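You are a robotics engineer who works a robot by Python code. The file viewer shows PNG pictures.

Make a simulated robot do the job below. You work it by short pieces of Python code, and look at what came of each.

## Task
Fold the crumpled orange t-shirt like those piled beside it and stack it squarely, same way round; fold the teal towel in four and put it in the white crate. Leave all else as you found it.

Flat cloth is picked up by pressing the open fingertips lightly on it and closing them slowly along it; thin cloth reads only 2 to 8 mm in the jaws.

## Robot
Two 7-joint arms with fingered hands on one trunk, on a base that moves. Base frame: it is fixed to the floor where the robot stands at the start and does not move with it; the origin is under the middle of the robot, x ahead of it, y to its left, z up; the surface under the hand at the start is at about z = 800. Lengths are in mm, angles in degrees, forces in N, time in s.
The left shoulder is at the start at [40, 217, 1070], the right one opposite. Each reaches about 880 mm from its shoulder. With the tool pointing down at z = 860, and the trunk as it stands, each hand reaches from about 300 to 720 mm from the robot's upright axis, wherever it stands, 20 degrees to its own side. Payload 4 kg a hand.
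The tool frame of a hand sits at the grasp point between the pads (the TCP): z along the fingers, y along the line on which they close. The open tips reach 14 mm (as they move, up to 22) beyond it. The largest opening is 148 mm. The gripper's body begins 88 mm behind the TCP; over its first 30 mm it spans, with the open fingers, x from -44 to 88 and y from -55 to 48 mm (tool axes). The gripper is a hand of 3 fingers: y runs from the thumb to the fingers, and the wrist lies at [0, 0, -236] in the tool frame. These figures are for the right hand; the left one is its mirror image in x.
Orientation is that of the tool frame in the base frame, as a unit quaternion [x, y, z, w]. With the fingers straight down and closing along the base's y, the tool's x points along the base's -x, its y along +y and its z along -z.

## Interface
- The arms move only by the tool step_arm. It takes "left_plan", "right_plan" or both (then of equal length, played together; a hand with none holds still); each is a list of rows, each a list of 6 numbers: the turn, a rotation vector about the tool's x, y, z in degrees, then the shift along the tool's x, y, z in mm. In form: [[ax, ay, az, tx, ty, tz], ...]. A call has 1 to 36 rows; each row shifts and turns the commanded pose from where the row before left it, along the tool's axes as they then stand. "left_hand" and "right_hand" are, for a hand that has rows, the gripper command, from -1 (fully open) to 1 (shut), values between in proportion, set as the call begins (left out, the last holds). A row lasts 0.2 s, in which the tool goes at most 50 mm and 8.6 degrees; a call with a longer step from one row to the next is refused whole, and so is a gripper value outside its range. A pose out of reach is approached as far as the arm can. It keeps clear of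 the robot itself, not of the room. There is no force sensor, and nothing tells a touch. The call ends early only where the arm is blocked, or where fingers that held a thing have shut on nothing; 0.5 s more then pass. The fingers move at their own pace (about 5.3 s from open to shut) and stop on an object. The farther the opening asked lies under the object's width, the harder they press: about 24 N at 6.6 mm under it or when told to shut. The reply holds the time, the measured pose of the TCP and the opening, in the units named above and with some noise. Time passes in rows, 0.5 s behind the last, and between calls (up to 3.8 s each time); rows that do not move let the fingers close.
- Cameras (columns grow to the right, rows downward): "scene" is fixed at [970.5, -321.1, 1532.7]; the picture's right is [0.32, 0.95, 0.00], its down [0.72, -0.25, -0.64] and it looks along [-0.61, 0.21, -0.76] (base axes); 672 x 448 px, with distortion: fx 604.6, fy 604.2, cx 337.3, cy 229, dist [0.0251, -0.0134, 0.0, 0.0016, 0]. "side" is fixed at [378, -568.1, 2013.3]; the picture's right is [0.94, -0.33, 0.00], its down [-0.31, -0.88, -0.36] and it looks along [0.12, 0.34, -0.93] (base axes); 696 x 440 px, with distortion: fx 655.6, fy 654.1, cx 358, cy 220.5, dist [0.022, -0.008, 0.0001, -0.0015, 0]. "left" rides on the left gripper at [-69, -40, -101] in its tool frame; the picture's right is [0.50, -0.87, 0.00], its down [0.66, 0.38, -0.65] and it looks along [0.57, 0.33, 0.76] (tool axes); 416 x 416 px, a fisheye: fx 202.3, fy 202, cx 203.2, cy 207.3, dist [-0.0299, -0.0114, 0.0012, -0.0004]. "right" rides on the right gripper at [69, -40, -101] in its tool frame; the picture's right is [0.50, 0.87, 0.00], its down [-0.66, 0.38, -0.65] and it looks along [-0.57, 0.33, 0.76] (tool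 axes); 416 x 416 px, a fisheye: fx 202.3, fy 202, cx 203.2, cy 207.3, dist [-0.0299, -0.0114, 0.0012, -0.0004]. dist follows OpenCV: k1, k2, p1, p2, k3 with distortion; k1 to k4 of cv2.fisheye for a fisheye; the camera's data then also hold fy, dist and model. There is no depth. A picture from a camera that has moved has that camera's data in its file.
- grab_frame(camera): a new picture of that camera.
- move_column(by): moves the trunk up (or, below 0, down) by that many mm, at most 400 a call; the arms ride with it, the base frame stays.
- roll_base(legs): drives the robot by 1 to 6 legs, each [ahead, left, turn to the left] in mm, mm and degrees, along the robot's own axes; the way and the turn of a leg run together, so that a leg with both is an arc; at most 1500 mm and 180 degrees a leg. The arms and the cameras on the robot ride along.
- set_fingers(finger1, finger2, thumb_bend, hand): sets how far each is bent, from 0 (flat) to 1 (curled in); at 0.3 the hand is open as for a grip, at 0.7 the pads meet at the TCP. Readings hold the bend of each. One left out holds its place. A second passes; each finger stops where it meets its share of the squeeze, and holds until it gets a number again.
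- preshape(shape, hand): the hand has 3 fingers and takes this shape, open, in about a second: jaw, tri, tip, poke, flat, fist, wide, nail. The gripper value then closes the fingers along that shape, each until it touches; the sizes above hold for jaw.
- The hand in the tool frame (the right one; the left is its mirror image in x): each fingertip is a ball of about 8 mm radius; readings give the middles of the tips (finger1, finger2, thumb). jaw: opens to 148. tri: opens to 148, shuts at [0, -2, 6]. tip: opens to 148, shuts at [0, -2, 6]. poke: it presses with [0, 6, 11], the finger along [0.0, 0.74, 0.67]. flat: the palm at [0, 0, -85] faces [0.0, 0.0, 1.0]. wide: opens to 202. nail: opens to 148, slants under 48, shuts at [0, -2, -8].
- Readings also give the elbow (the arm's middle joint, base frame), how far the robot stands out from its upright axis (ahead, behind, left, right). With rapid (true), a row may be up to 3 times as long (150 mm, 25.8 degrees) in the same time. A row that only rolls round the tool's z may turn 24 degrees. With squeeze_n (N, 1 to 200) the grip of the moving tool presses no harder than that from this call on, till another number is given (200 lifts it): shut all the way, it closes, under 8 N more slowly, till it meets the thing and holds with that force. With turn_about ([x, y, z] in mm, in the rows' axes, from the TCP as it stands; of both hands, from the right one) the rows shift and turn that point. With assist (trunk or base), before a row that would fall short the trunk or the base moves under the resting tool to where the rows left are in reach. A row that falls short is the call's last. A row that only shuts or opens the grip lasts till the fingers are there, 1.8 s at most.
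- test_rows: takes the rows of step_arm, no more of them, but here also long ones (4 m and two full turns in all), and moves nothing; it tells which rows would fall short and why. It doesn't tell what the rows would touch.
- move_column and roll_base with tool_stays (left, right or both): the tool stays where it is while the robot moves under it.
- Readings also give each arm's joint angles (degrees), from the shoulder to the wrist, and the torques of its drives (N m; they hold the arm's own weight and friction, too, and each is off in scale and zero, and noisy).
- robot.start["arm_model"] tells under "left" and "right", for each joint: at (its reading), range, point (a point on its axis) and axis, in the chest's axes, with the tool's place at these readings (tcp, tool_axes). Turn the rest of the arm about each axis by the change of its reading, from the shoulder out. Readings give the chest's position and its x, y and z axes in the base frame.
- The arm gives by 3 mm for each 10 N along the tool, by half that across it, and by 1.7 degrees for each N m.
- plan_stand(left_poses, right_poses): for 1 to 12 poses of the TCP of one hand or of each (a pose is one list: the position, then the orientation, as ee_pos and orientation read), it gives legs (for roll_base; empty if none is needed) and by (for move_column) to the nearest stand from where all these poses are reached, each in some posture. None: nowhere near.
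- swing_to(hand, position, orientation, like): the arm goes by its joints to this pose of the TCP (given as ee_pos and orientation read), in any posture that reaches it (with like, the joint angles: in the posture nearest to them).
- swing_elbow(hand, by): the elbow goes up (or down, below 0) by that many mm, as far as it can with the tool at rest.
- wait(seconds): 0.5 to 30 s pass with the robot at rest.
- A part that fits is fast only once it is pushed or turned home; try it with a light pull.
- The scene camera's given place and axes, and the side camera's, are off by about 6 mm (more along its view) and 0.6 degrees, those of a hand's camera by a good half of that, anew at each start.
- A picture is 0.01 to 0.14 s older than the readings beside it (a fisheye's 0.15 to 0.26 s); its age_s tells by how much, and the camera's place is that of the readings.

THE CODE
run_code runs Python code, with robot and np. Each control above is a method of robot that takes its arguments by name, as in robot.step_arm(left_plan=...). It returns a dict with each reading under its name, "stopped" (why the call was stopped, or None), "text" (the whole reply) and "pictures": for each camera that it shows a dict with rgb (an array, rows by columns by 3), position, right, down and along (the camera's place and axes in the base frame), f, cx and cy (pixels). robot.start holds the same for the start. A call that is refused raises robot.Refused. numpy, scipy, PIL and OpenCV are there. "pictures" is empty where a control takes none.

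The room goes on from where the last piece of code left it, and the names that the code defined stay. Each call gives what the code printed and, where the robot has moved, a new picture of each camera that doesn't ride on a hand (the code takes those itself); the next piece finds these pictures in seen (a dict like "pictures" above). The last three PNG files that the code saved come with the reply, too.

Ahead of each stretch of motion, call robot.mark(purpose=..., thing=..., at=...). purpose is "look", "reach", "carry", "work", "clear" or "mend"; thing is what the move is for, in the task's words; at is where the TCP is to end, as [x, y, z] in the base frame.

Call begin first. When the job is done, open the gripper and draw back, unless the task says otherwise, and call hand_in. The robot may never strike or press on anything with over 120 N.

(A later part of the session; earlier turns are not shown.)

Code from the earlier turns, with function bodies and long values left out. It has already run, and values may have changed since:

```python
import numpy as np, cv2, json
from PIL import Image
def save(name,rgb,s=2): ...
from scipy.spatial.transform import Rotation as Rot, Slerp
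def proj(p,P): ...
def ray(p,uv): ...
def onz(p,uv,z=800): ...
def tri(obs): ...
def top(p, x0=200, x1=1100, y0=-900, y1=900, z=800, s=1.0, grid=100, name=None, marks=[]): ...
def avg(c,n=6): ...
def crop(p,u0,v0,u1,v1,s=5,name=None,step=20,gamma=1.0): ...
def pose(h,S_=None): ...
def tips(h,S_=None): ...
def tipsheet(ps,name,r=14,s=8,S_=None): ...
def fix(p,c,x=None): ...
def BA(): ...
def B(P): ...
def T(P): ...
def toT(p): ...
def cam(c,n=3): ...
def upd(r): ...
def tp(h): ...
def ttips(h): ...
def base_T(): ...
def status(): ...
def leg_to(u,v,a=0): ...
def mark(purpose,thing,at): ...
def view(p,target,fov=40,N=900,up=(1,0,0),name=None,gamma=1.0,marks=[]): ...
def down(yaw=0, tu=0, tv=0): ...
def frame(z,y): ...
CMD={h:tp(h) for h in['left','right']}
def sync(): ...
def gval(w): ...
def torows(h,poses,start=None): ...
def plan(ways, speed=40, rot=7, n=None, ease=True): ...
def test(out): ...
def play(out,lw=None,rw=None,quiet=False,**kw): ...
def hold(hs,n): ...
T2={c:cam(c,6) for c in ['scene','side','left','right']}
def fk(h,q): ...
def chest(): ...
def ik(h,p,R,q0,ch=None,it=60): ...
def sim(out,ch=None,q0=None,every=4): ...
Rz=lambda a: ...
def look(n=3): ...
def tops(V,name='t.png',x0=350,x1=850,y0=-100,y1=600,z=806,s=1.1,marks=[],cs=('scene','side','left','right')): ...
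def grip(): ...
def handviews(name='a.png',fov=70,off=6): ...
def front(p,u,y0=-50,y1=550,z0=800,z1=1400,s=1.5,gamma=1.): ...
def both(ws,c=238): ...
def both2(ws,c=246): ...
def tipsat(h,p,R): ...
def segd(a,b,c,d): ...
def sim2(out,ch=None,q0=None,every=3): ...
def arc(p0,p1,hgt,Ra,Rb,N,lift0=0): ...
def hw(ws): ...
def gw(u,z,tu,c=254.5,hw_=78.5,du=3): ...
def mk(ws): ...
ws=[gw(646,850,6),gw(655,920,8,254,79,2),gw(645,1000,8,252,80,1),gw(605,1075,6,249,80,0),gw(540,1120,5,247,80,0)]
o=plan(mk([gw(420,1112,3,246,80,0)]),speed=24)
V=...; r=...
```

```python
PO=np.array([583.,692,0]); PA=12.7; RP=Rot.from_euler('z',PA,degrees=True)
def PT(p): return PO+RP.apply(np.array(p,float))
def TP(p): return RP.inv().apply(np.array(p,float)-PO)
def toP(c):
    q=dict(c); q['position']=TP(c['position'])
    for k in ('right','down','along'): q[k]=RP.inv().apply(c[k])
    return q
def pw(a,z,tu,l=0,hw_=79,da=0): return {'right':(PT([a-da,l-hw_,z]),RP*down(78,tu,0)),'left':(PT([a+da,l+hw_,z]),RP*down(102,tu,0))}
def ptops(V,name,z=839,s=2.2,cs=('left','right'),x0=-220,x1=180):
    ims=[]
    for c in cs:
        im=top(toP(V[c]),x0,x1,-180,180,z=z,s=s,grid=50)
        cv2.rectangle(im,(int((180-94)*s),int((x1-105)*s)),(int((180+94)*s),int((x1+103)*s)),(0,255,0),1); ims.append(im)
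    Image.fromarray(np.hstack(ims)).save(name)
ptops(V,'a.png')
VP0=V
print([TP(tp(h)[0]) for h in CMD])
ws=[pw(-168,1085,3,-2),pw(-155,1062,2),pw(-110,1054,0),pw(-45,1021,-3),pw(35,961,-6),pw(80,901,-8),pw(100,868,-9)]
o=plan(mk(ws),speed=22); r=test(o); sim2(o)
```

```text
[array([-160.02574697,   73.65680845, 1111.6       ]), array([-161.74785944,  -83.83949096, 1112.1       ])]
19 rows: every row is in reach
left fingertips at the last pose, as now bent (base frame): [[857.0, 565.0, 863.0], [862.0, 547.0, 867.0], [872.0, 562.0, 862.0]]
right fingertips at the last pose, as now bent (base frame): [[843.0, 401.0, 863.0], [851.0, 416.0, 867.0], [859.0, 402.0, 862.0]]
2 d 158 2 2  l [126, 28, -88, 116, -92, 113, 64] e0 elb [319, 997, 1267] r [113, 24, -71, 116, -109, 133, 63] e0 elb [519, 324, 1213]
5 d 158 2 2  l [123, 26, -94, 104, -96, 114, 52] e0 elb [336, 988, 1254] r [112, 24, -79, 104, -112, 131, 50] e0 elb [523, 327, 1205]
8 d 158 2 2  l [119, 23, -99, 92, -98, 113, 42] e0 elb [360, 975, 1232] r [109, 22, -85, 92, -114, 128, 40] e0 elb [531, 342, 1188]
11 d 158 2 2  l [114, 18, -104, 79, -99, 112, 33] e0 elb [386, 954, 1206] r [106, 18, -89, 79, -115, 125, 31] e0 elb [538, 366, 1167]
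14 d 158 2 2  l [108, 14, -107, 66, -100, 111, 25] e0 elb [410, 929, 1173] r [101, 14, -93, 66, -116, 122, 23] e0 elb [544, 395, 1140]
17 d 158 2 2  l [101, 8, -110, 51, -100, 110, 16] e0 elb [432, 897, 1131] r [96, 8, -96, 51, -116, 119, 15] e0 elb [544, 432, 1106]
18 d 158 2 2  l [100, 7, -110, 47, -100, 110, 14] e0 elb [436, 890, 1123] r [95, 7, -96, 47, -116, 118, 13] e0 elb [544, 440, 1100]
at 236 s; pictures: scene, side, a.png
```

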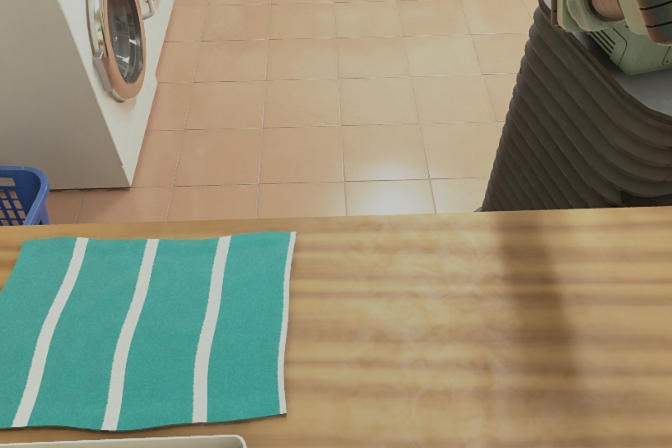

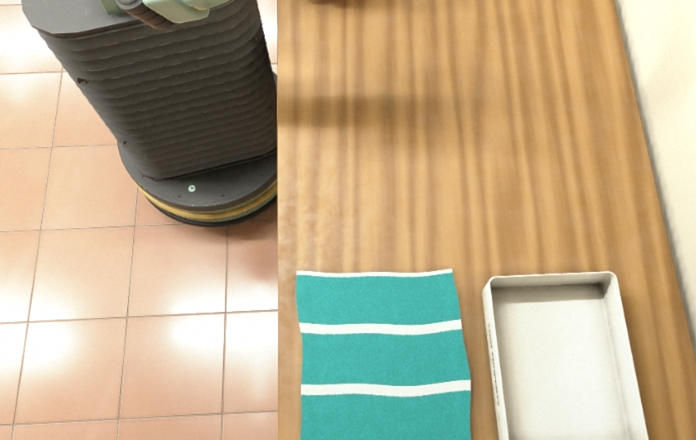

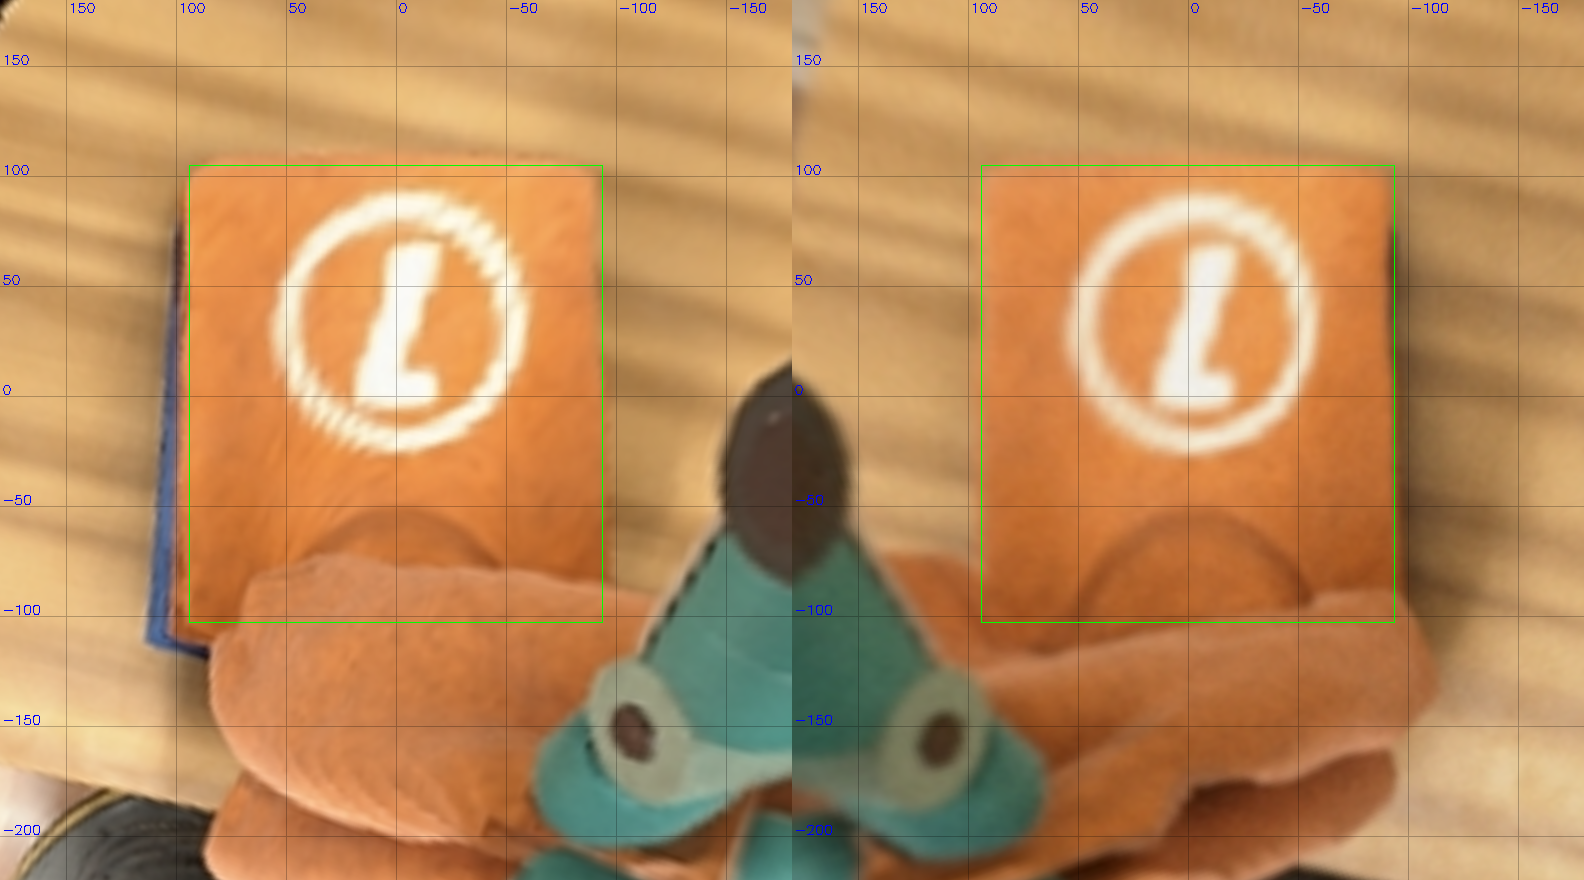

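```python
ws=[pw(-184,1088,3,-1,),pw(-184,1054,2,1),pw(-150,1047,1,1),pw(-100,1040,-1,1),pw(-45,1014,-3,1),pw(15,972,-5,1)]
o=plan(mk(ws),speed=20); r=test(o); sim2(o)
if 'every row is in reach' in r['text']:
    play(o); grip()
    V=look(3); ptops(V,'a.png',z=845)
    a=view(V['left'],PT([-40,30,880]),fov=80,N=800,up=(0,0,1),gamma=1.4)['im']; b=view(V['right'],PT([-40,-30,880]),fov=80,N=800,up=(0,0,1),gamma=1.2)['im']
    Image.fromarray(np.hstack([a,b])).save('b.png')
```

```text
16 rows: every row is in reach
left fingertips at the last pose, as now bent (base frame): [[772.0, 572.0, 966.0], [777.0, 554.0, 971.0], [788.0, 569.0, 966.0]]
right fingertips at the last pose, as now bent (base frame): [[759.0, 408.0, 966.0], [767.0, 424.0, 971.0], [775.0, 409.0, 966.0]]
2 d 158 2 2  l [127, 28, -85, 120, -90, 113, 69] e0 elb [311, 996, 1276] r [114, 23, -67, 119, -106, 134, 68] e0 elb [517, 329, 1220]
5 d 158 2 2  l [124, 28, -89, 116, -93, 112, 64] e0 elb [325, 999, 1257] r [111, 24, -72, 115, -110, 131, 62] e0 elb [524, 325, 1201]
8 d 158 2 2  l [122, 26, -95, 104, -96, 113, 52] e0 elb [339, 990, 1247] r [111, 24, -79, 104, -112, 130, 50] e0 elb [526, 328, 1198]
11 d 158 2 2  l [118, 23, -99, 94, -98, 112, 44] e0 elb [360, 978, 1229] r [108, 22, -84, 93, -114, 127, 42] e0 elb [532, 341, 1184]
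14 d 158 2 2  l [114, 20, -103, 83, -99, 111, 36] e0 elb [382, 960, 1207] r [106, 19, -89, 82, -116, 125, 34] e0 elb [538, 361, 1166]
15 d 158 2 2  l [113, 19, -104, 81, -99, 111, 34] e0 elb [386, 957, 1203] r [105, 19, -89, 80, -116, 124, 32] e0 elb [539, 364, 1163]
t 239.2 stopped None base [ 95.1 569.9  13.1] chest z 1069.1
left [580.  771.4 972.2] z [-0.08 -0.02 -1.  ] y [-0.91 -0.41  0.08] w 5.3 q [114, 20, -103, 83, -100, 111, 36] elb [ 384.  960. 1205.]
right [614.2 619.3 971.5] z [-0.09 -0.02 -1.  ] y [-1.   -0.01  0.09] w 6.9 q [106, 19, -90, 82, -114, 123, 34] elb [ 539.  360. 1167.]
left err [-0.  -2.   0.2] 0.3
right err [-0.6  0.1 -0.5] 0.3
left [[-5.6, 8.5, 6.6], [12.5, 6.0, 1.3], [-0.6, -6.8, 5.8]] [0.69, 0.69, 0.7] 5.3
right [[4.2, 9.0, 5.8], [-11.9, 6.9, 1.1], [0.7, -5.8, 5.1]] [0.69, 0.69, 0.71] 6.9
at 240 s; pictures: scene, side, a.png, b.png
```

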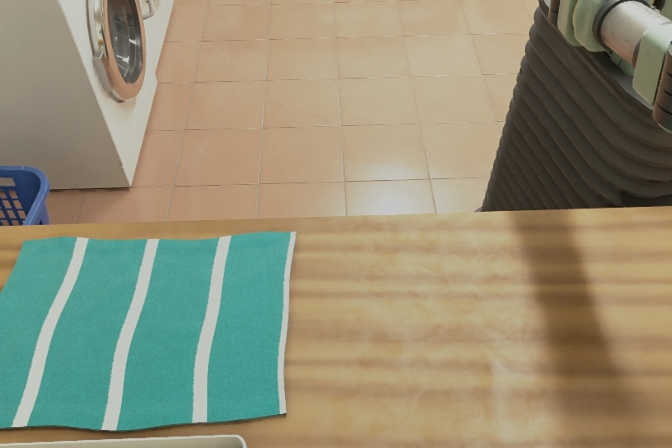

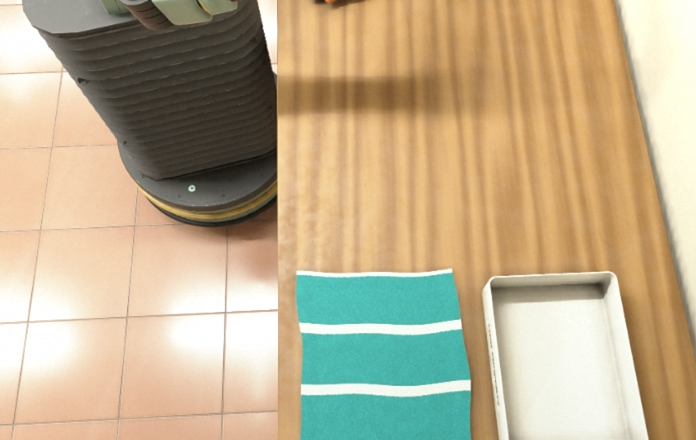

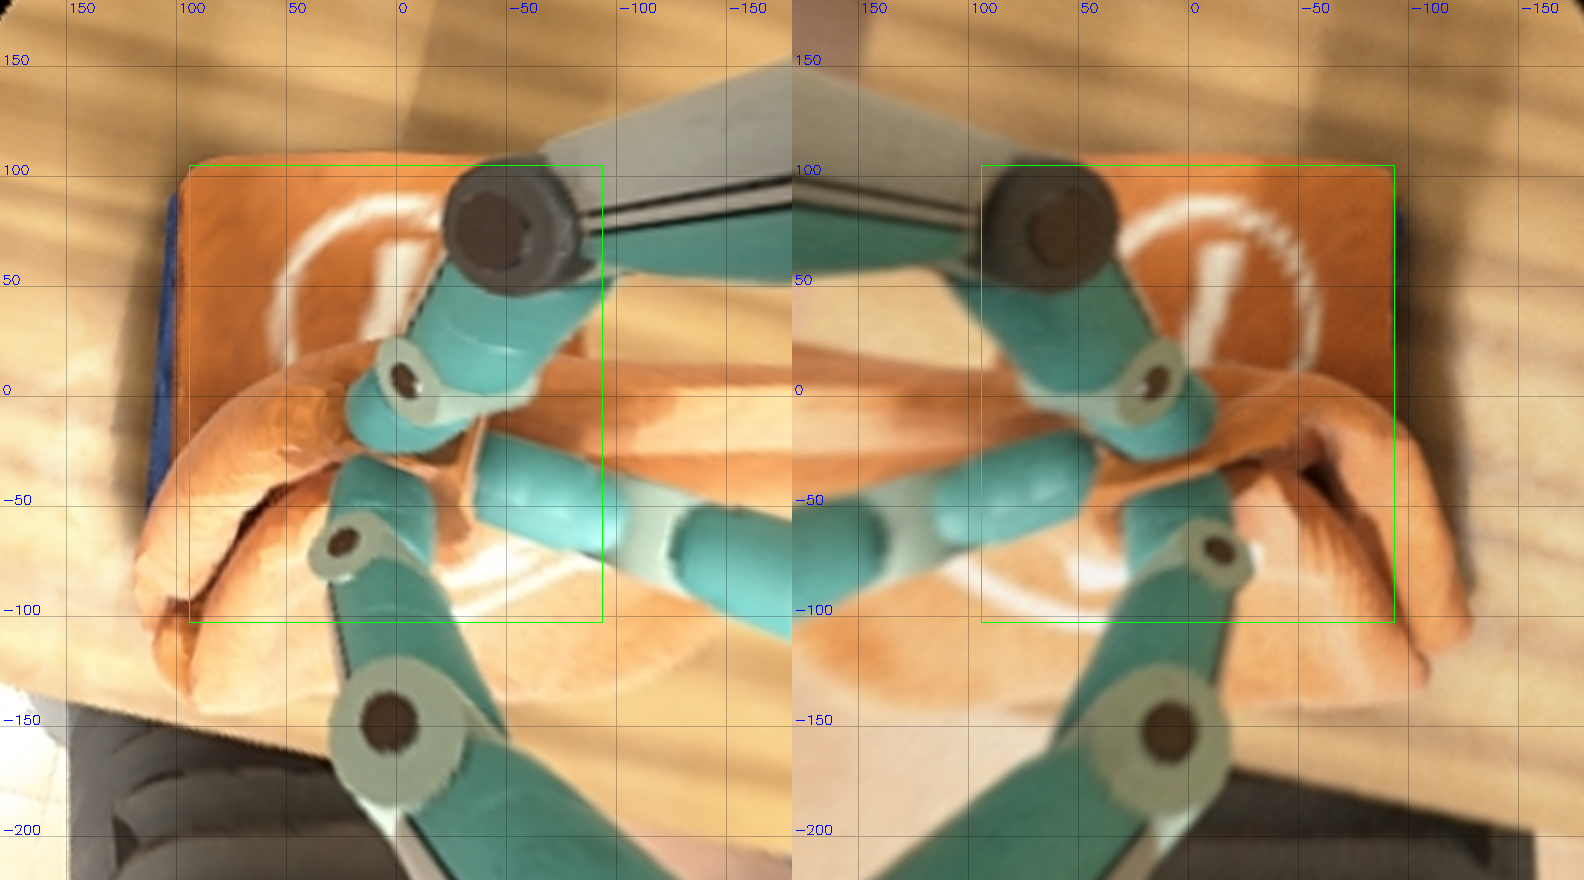

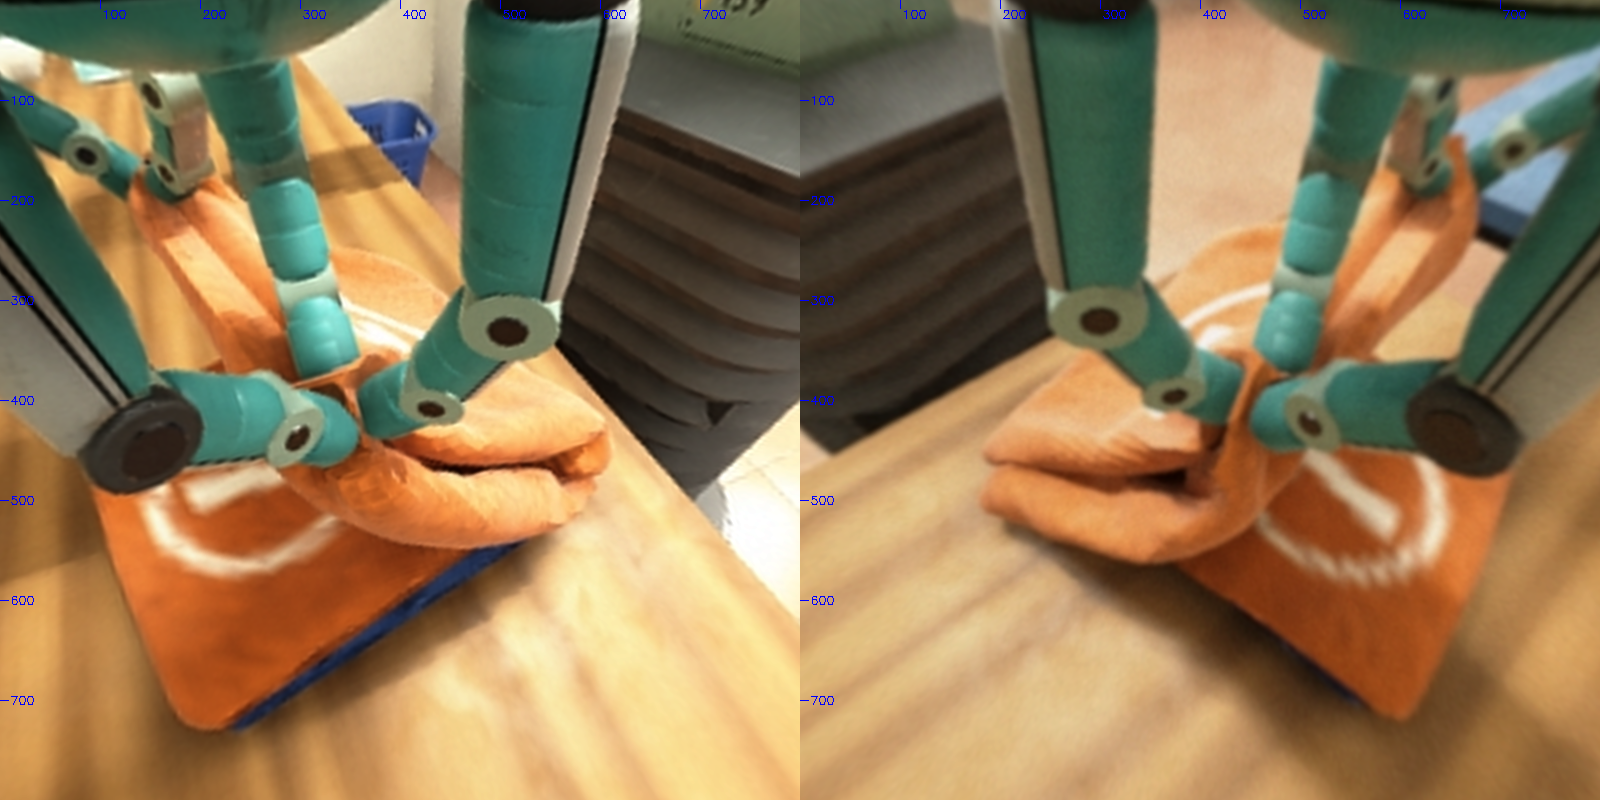

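```python
ws=[pw(58,932,-7,2),pw(86,897,-9,2),pw(98,876,-9,2)]
o=plan(mk(ws),speed=18); r=test(o)
def pviews(V,tl,tr,name='b.png',fov=80):
    a=view(V['left'],PT(tl),fov=fov,N=800,up=(0,0,1),gamma=1.4)['im']; b=view(V['right'],PT(tr),fov=fov,N=800,up=(0,0,1),gamma=1.2)['im']
    Image.fromarray(np.hstack([a,b])).save(name)
if 'every row is in reach' in r['text']:
    play(o); grip()
    V=look(3); ptops(V,'a.png',z=852)
    pviews(V,[30,70,850],[30,-70,850],fov=90)
```

```text
9 rows: every row is in reach
left fingertips at the last pose, as now bent (base frame): [[855.0, 567.0, 871.0], [860.0, 549.0, 875.0], [870.0, 564.0, 870.0]]
right fingertips at the last pose, as now bent (base frame): [[841.0, 403.0, 871.0], [850.0, 419.0, 875.0], [857.0, 404.0, 870.0]]
t 244.6 stopped None base [ 95.1 569.9  13.1] chest z 1069.2
left [661.4 790.2 876.7] z [-0.15 -0.03 -0.99] y [-0.9  -0.41  0.15] w 5.3 q [102, 8, -110, 52, -100, 110, 16] elb [ 432.  898. 1134.]
right [695.  640.1 876.1] z [-0.15 -0.03 -0.99] y [-0.99 -0.01  0.15] w 6.9 q [97, 8, -97, 51, -114, 118, 16] elb [ 545.  432. 1111.]
left err [ 0.6 -2.4  0.7] 0.2
right err [-0.5  1.6  0.1] 0.5
left [[-5.6, 8.5, 6.6], [12.5, 6.0, 1.3], [-0.6, -6.8, 5.8]] [0.69, 0.69, 0.7] 5.3
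right [[4.6, 9.8, 6.6], [-11.9, 6.9, 1.1], [0.7, -5.8, 5.1]] [0.69, 0.69, 0.71] 6.9
at 245 s; pictures: scene, side, a.png, b.png
```

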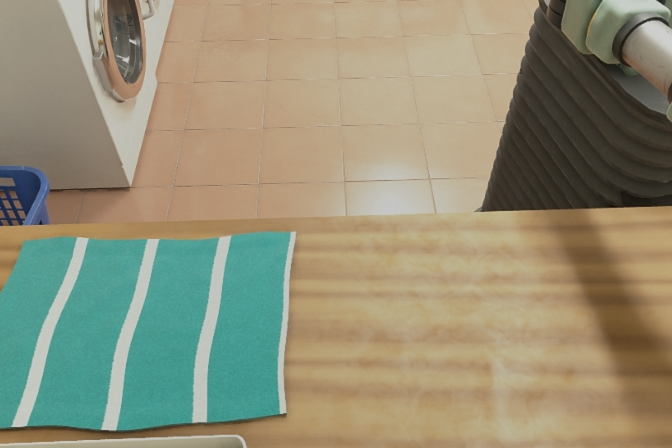

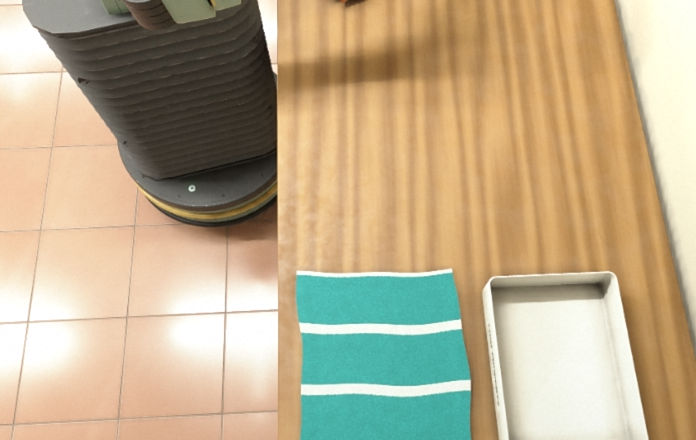

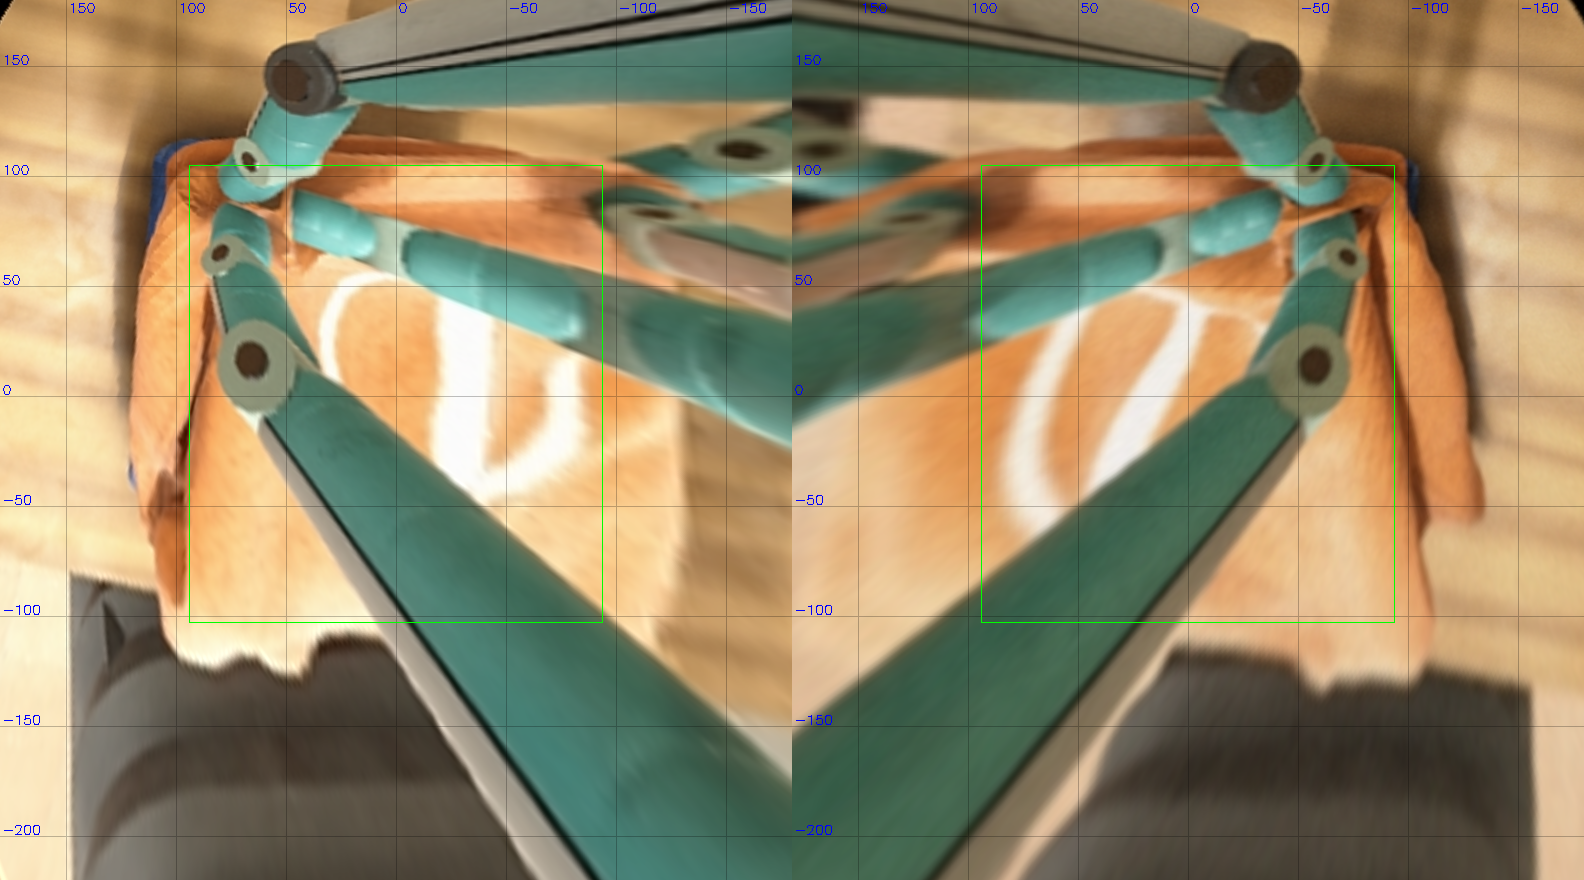

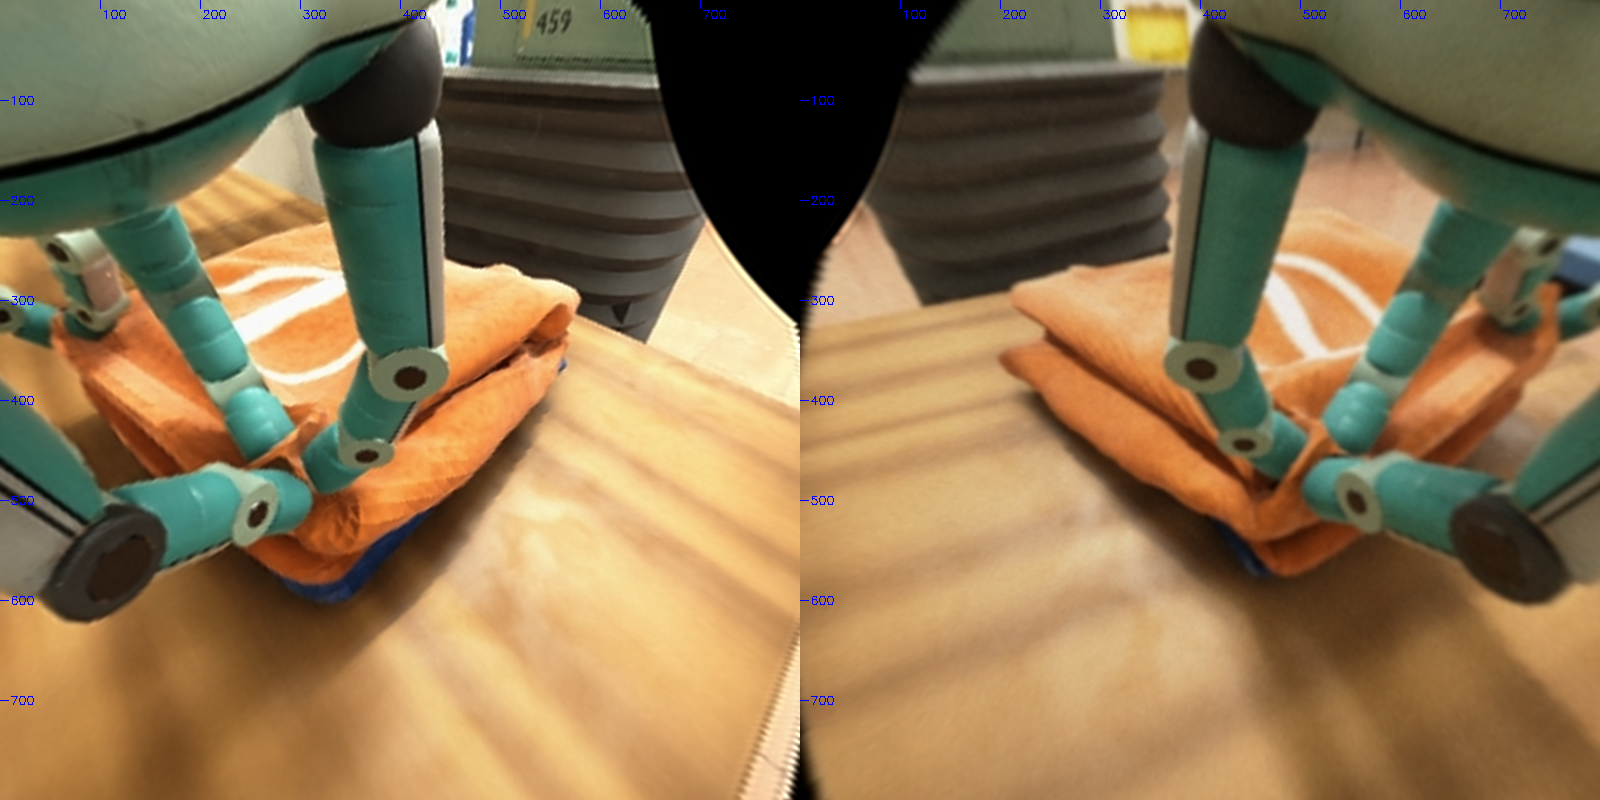

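```python
qa=view(V['left'],PT([-70,0,870]),fov=70,N=850,up=(0,0,1),gamma=1.6); qb=view(V['right'],PT([-70,0,870]),fov=70,N=850,up=(0,0,1),gamma=1.3)
Image.fromarray(np.hstack([qa['im'],qb['im']])).save('b.png')
print(TP(V['left']['position']),TP(V['right']['position']))
crop(V['side'],300,0,400,30,12,'c.png')
ptops(V,'a.png',z=872)
```

```text
[136.85967323 149.42816344 971.92832701] [ 137.27246005 -148.82490863  972.76238644]
at 245 s; pictures: b.png, c.png, a.png
```

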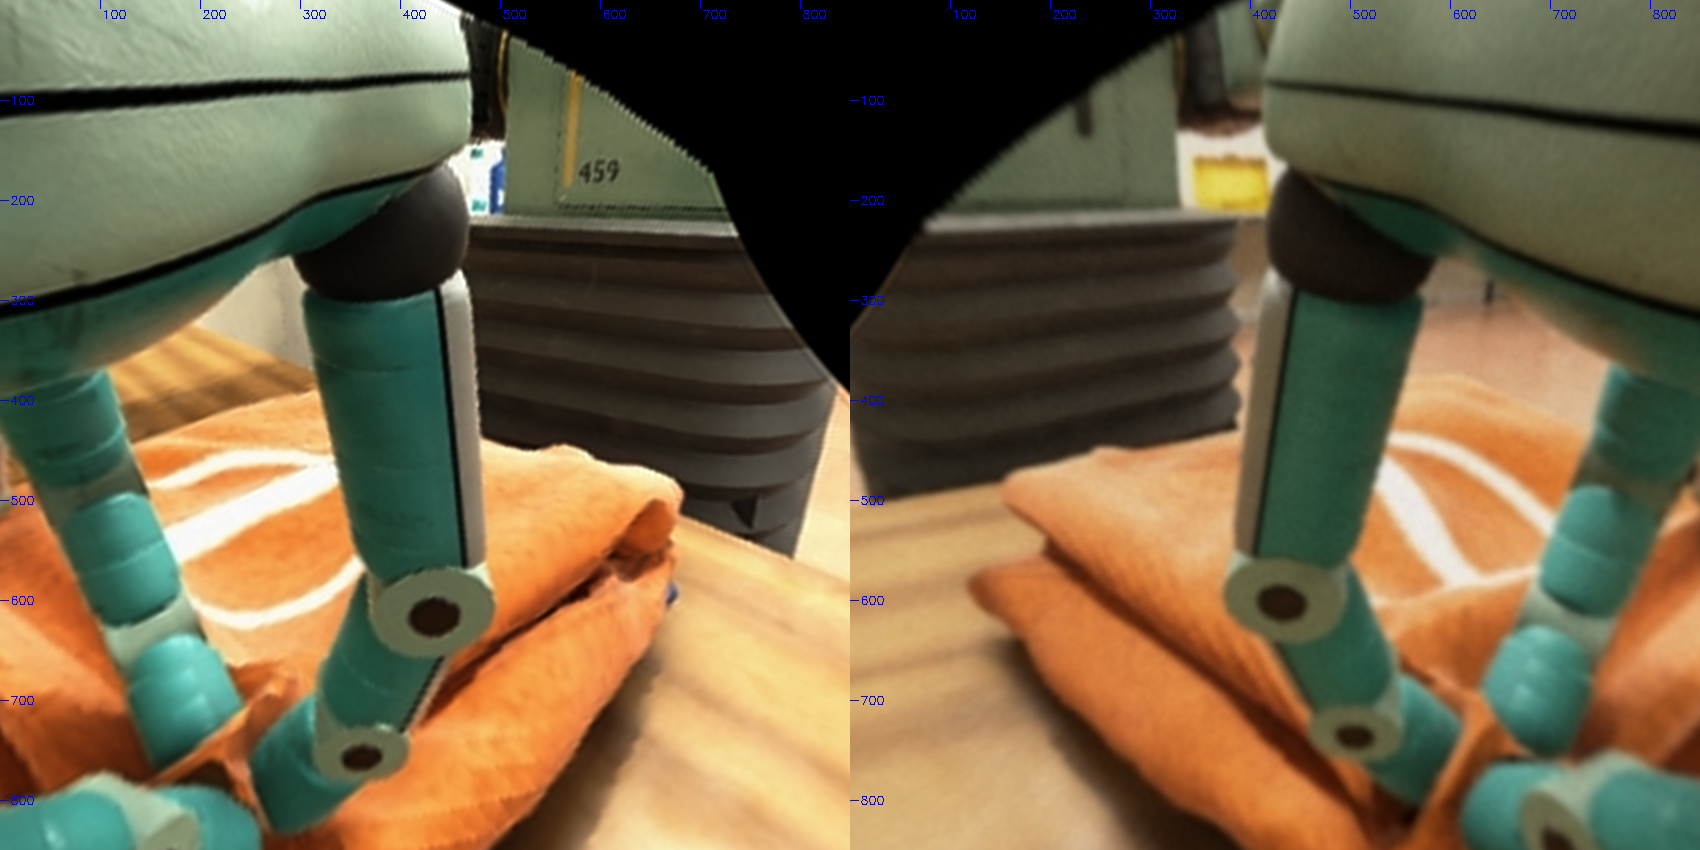

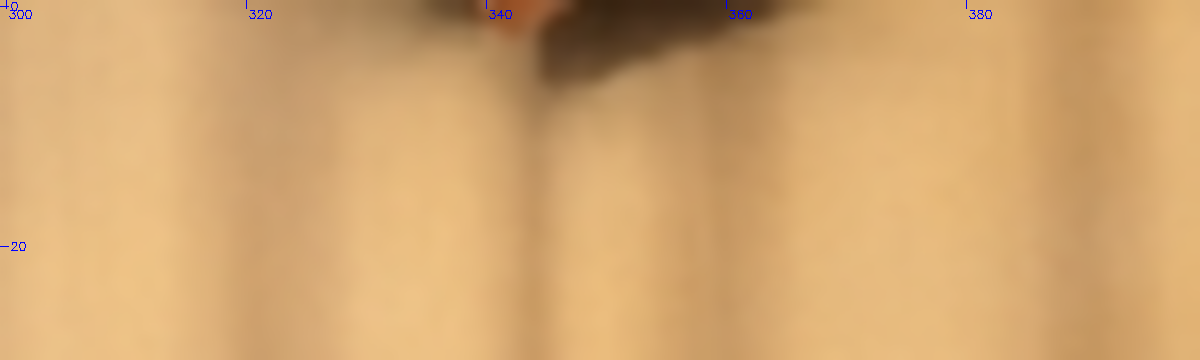

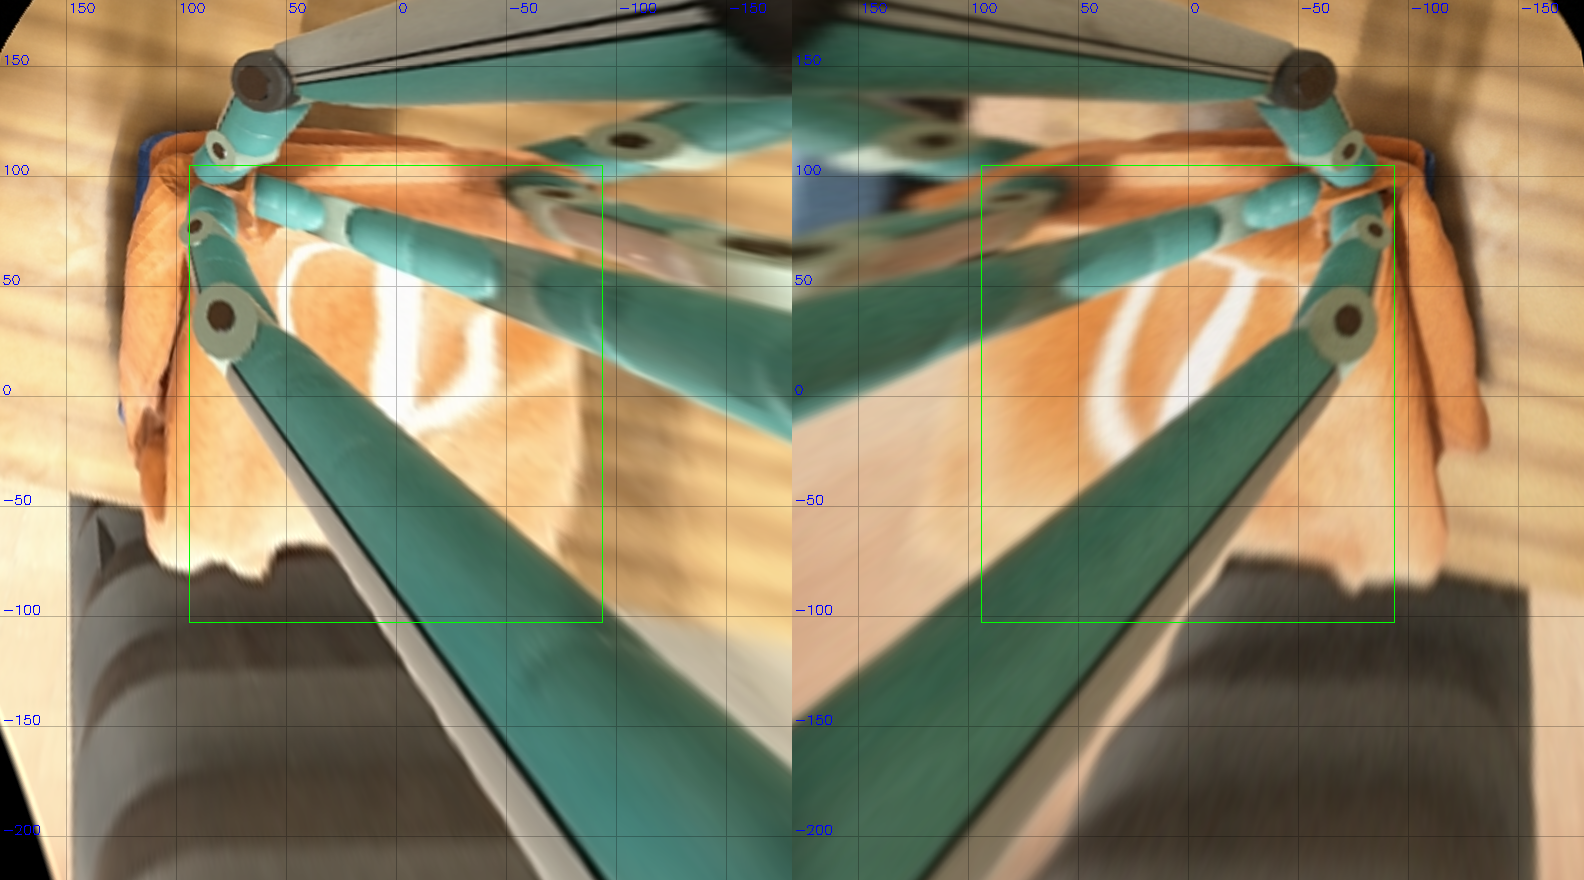

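```python
p,e=tri([(V['side'],(342,3)),(qb,(120,585))]); print(TP(p),e)
mark('clear','orange t-shirt',PT([40,0,985]))
play(plan(mk([pw(98,874,-9,2)]),n=2),lw=30,rw=30,quiet=True)
o=plan(mk([pw(101,895,-8,2),pw(92,935,-6,1,86),pw(30,985,-2,0,105)]),speed=22); r=test(o)
if 'every row is in reach' in r['text']:
    play(o); grip()
    V=look(3); ptops(V,'a.png',z=860)
    pviews(V,[0,20,850],[0,-20,850],fov=75)
    VP1=V
```

```text
[ -91.73004523 -133.78316496  823.48224666] [3.773334248571347, 3.7733342485715293]
8 rows: every row is in reach
left fingertips at the last pose, as now bent (base frame): [[784.0, 610.0, 980.0], [790.0, 571.0, 980.0], [821.0, 595.0, 979.0]]
right fingertips at the last pose, as now bent (base frame): [[766.0, 366.0, 979.0], [776.0, 405.0, 979.0], [805.0, 376.0, 978.0]]
t 249.4 stopped None base [ 95.1 569.9  13.1] chest z 1069.0
left [588.3 800.6 985.6] z [-0.04 -0.01 -1.  ] y [-0.91 -0.42  0.04] w 30.1 q [116, 22, -104, 82, -100, 110, 33] elb [ 370.  974. 1214.]
right [635.1 595.1 984.8] z [-0.03 -0.01 -1.  ] y [-1.   -0.01  0.03] w 31.7 q [108, 22, -90, 82, -116, 123, 31] elb [ 535.  339. 1175.]
left err [-0.9 -0.4  0.6] 0.3
right err [-0.3 -1.  -0.2] 0.1
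left [[-19.6, 11.6, 6.0], [20.0, 11.2, 5.8], [0.1, -22.9, 6.0]] [0.62, 0.62, 0.62] 30.1
right [[20.1, 11.1, 6.6], [-19.7, 11.8, 5.7], [0.1, -22.6, 6.0]] [0.62, 0.62, 0.61] 31.7
at 249 s; pictures: scene, side, a.png, b.png
```

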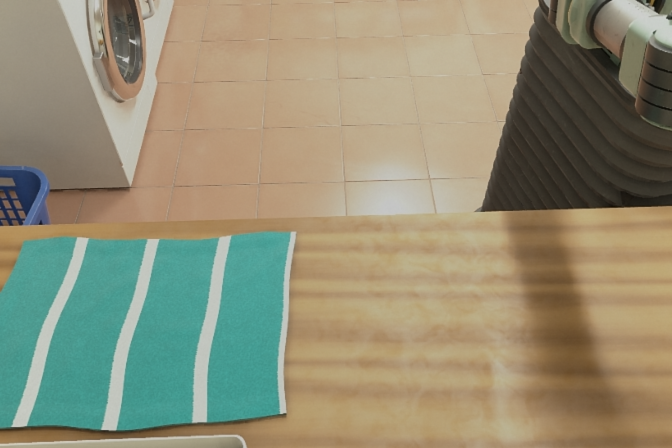

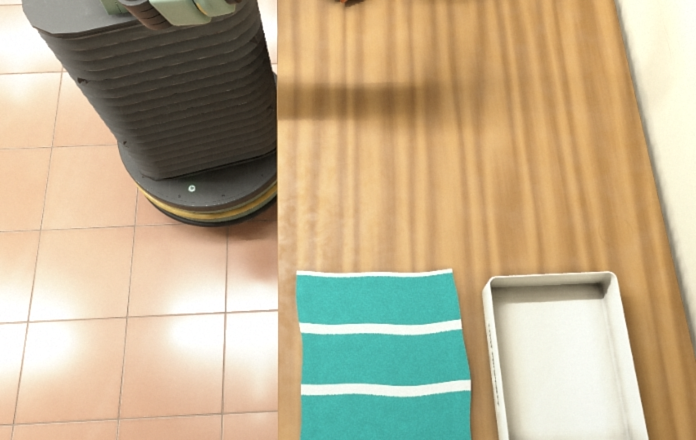

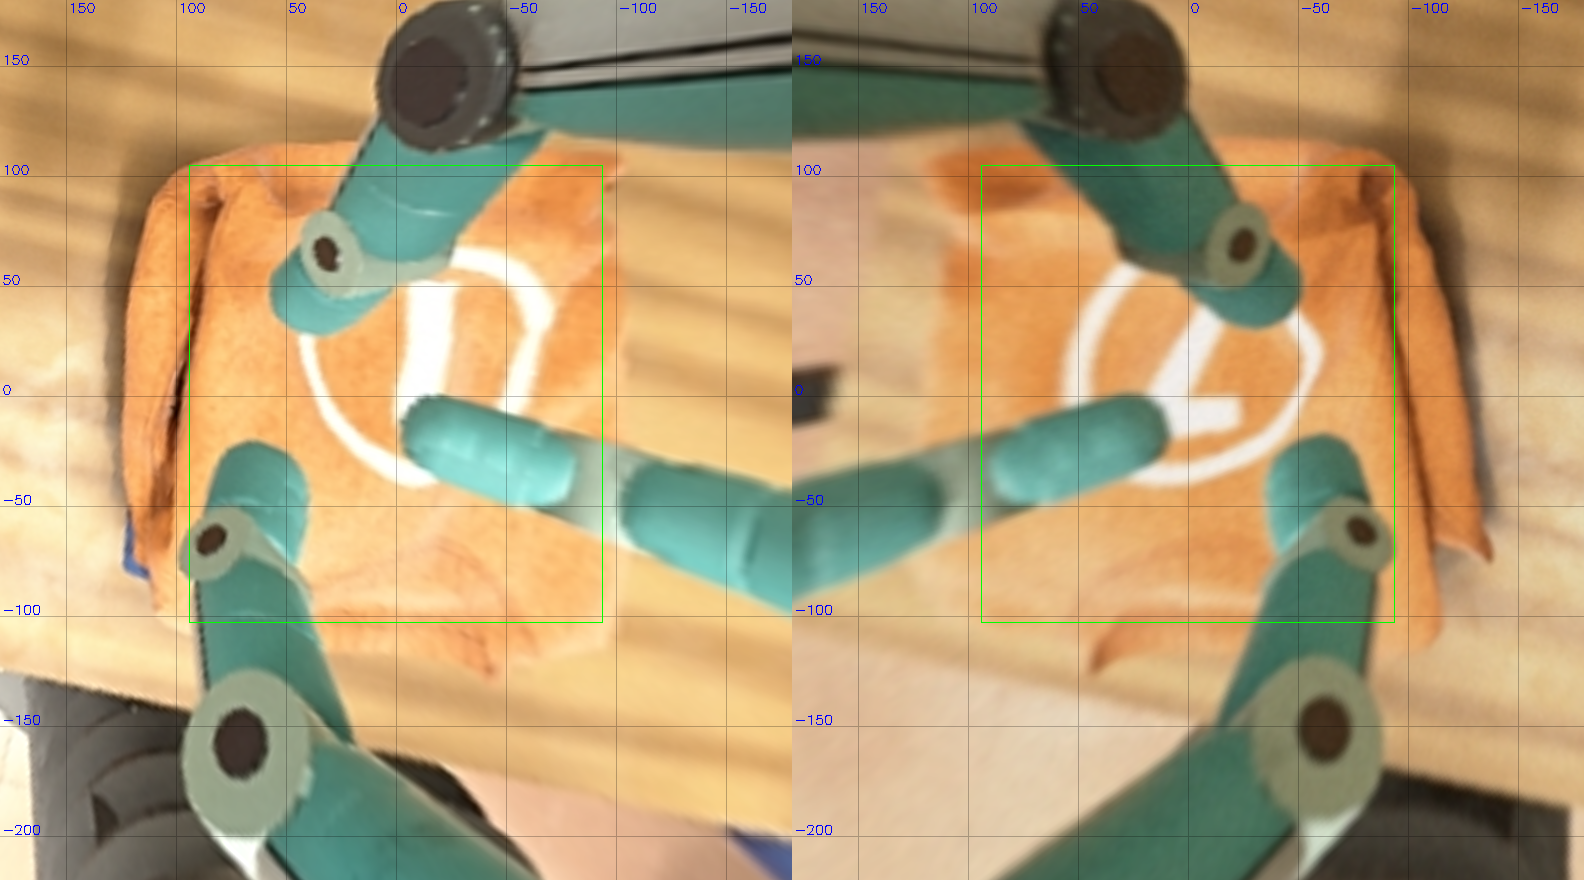

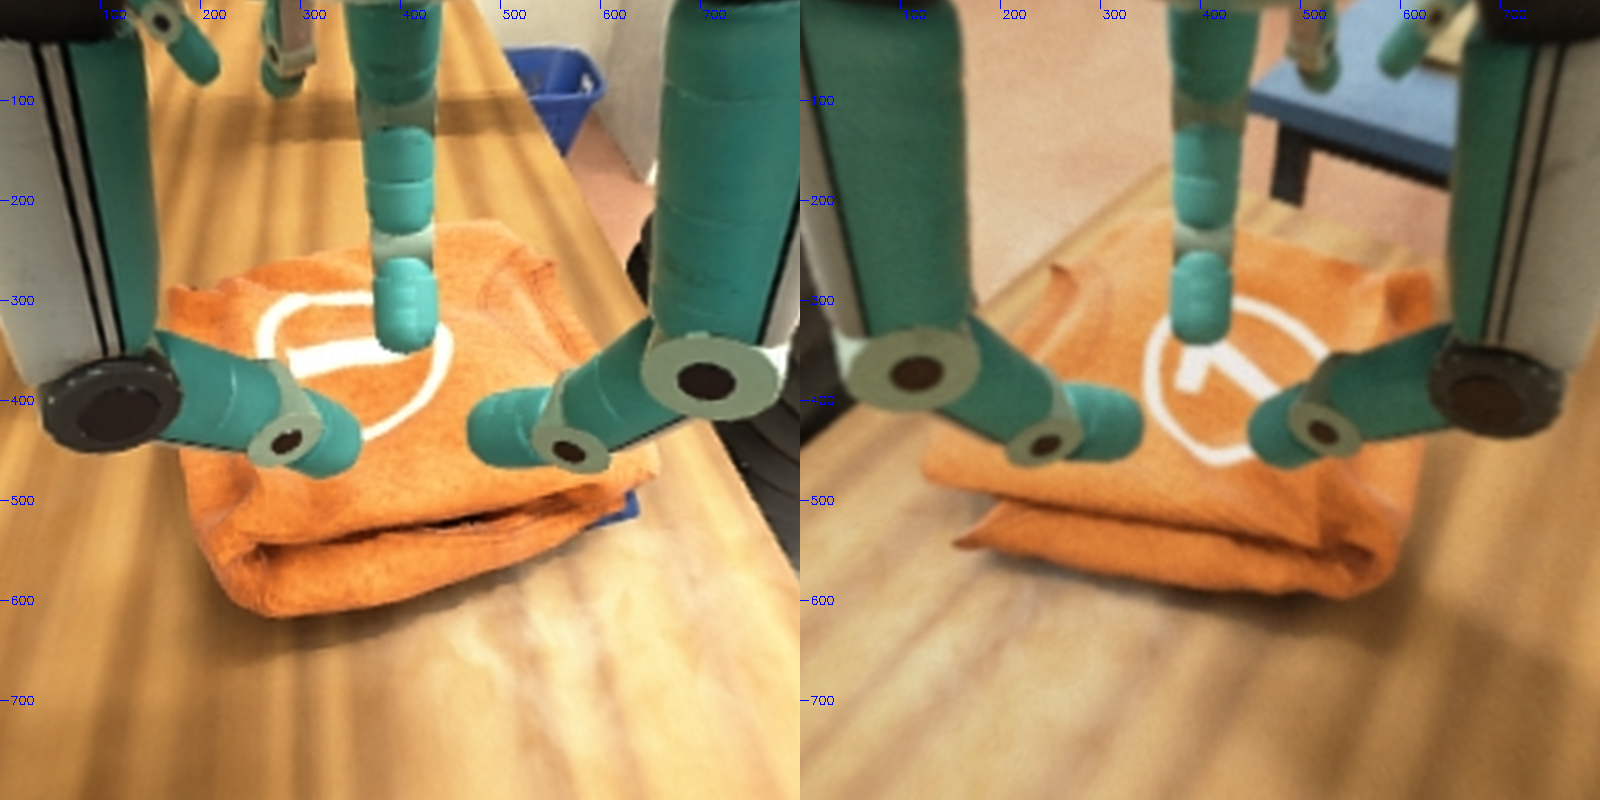

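```python
def tk(h,a,s,z,tilt=32,dy=0):
    sg=-1 if h=='right' else 1
    R=RP*Rot.from_euler('z',sg*dy,degrees=True)*down(0 if h=='right' else 180,0,-sg*tilt)
    return (PT([a,sg*s,z])-R.apply(TIP),R)
TIP=np.array([0,0,5.6])
w={h:[tk(h,-20,150,935,15),tk(h,-55,165,875)] for h in CMD}
for h in CMD:
    p,R=w[h][0]; w[h][0]=(p,Slerp([0,1],Rot.concatenate([CMD[h][1],w[h][1][1]]))(.55))
opre=plan(w,speed=30,rot=8); r=test(opre); q=sim2(opre)
w2={h:w[h]+[tk(h,-55,115,846),tk(h,-55,60,853),tk(h,20,60,853)] for h in CMD}
o=plan(w2,speed=30,rot=8); r=test(o); q=sim2(o)
# closer look at both side edges
ims=[]
for h,sg in (('left',1),('right',-1)):
    ims.append(view(VP1[h],PT([0,sg*112,845]),fov=56,N=850,up=(0,0,1),gamma=1.3)['im'])
Image.fromarray(np.hstack(ims)).save('b.png')
```

```text
12 rows: every row is in reach
left fingertips at the last pose, as now bent (base frame): [[698.0, 649.0, 882.0], [738.0, 647.0, 881.0], [720.0, 677.0, 863.0]]
right fingertips at the last pose, as now bent (base frame): [[674.0, 340.0, 880.0], [714.0, 338.0, 880.0], [692.0, 310.0, 862.0]]
2 d 256 2 2  l [112, 30, -101, 87, -98, 108, 49] e0 elb [354, 1016, 1186] r [102, 29, -84, 87, -114, 122, 48] e0 elb [538, 297, 1140]
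5 d 298 2 2  l [105, 40, -95, 95, -95, 102, 73] e0 elb [320, 1066, 1146] r [92, 38, -74, 96, -112, 118, 72] e0 elb [529, 243, 1088]
8 d 323 2 2  l [97, 50, -90, 104, -92, 91, 97] e0 elb [278, 1104, 1102] r [79, 46, -64, 105, -111, 110, 97] e0 elb [505, 195, 1033]
11 d 336 2 2  l [89, 57, -87, 112, -92, 79, 118] e0 elb [237, 1127, 1068] r [67, 52, -56, 114, -110, 99, 118] e0 elb [473, 159, 989]
18 rows: every row is in reach
left fingertips at the last pose, as now bent (base frame): [[765.0, 539.0, 860.0], [805.0, 537.0, 859.0], [787.0, 567.0, 841.0]]
right fingertips at the last pose, as now bent (base frame): [[757.0, 440.0, 858.0], [797.0, 437.0, 859.0], [775.0, 409.0, 840.0]]
2 d 258 2 2  l [111, 30, -101, 87, -97, 108, 50] e0 elb [353, 1018, 1185] r [101, 30, -84, 87, -114, 122, 49] e0 elb [538, 295, 1138]
5 d 300 2 2  l [105, 41, -95, 96, -94, 101, 74] e0 elb [318, 1069, 1143] r [91, 39, -73, 97, -112, 118, 74] e0 elb [528, 239, 1084]
8 d 328 2 2  l [96, 51, -90, 106, -92, 89, 100] e0 elb [270, 1110, 1097] r [78, 47, -63, 107, -110, 108, 100] e0 elb [500, 188, 1026]
11 d 303 2 2  l [88, 55, -88, 113, -94, 76, 121] e0 elb [249, 1122, 1060] r [65, 50, -56, 115, -113, 97, 121] e0 elb [477, 168, 978]
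14 d 125 2 2  l [87, 43, -88, 114, -100, 72, 137] e0 elb [314, 1081, 1055] r [67, 37, -60, 115, -120, 97, 132] e0 elb [512, 241, 963]
17 d 126 2 2  l [88, 37, -88, 95, -95, 75, 122] e0 elb [344, 1055, 1057] r [71, 33, -62, 96, -118, 97, 120] e0 elb [527, 272, 978]
at 249 s; pictures: scene, side, b.png
```

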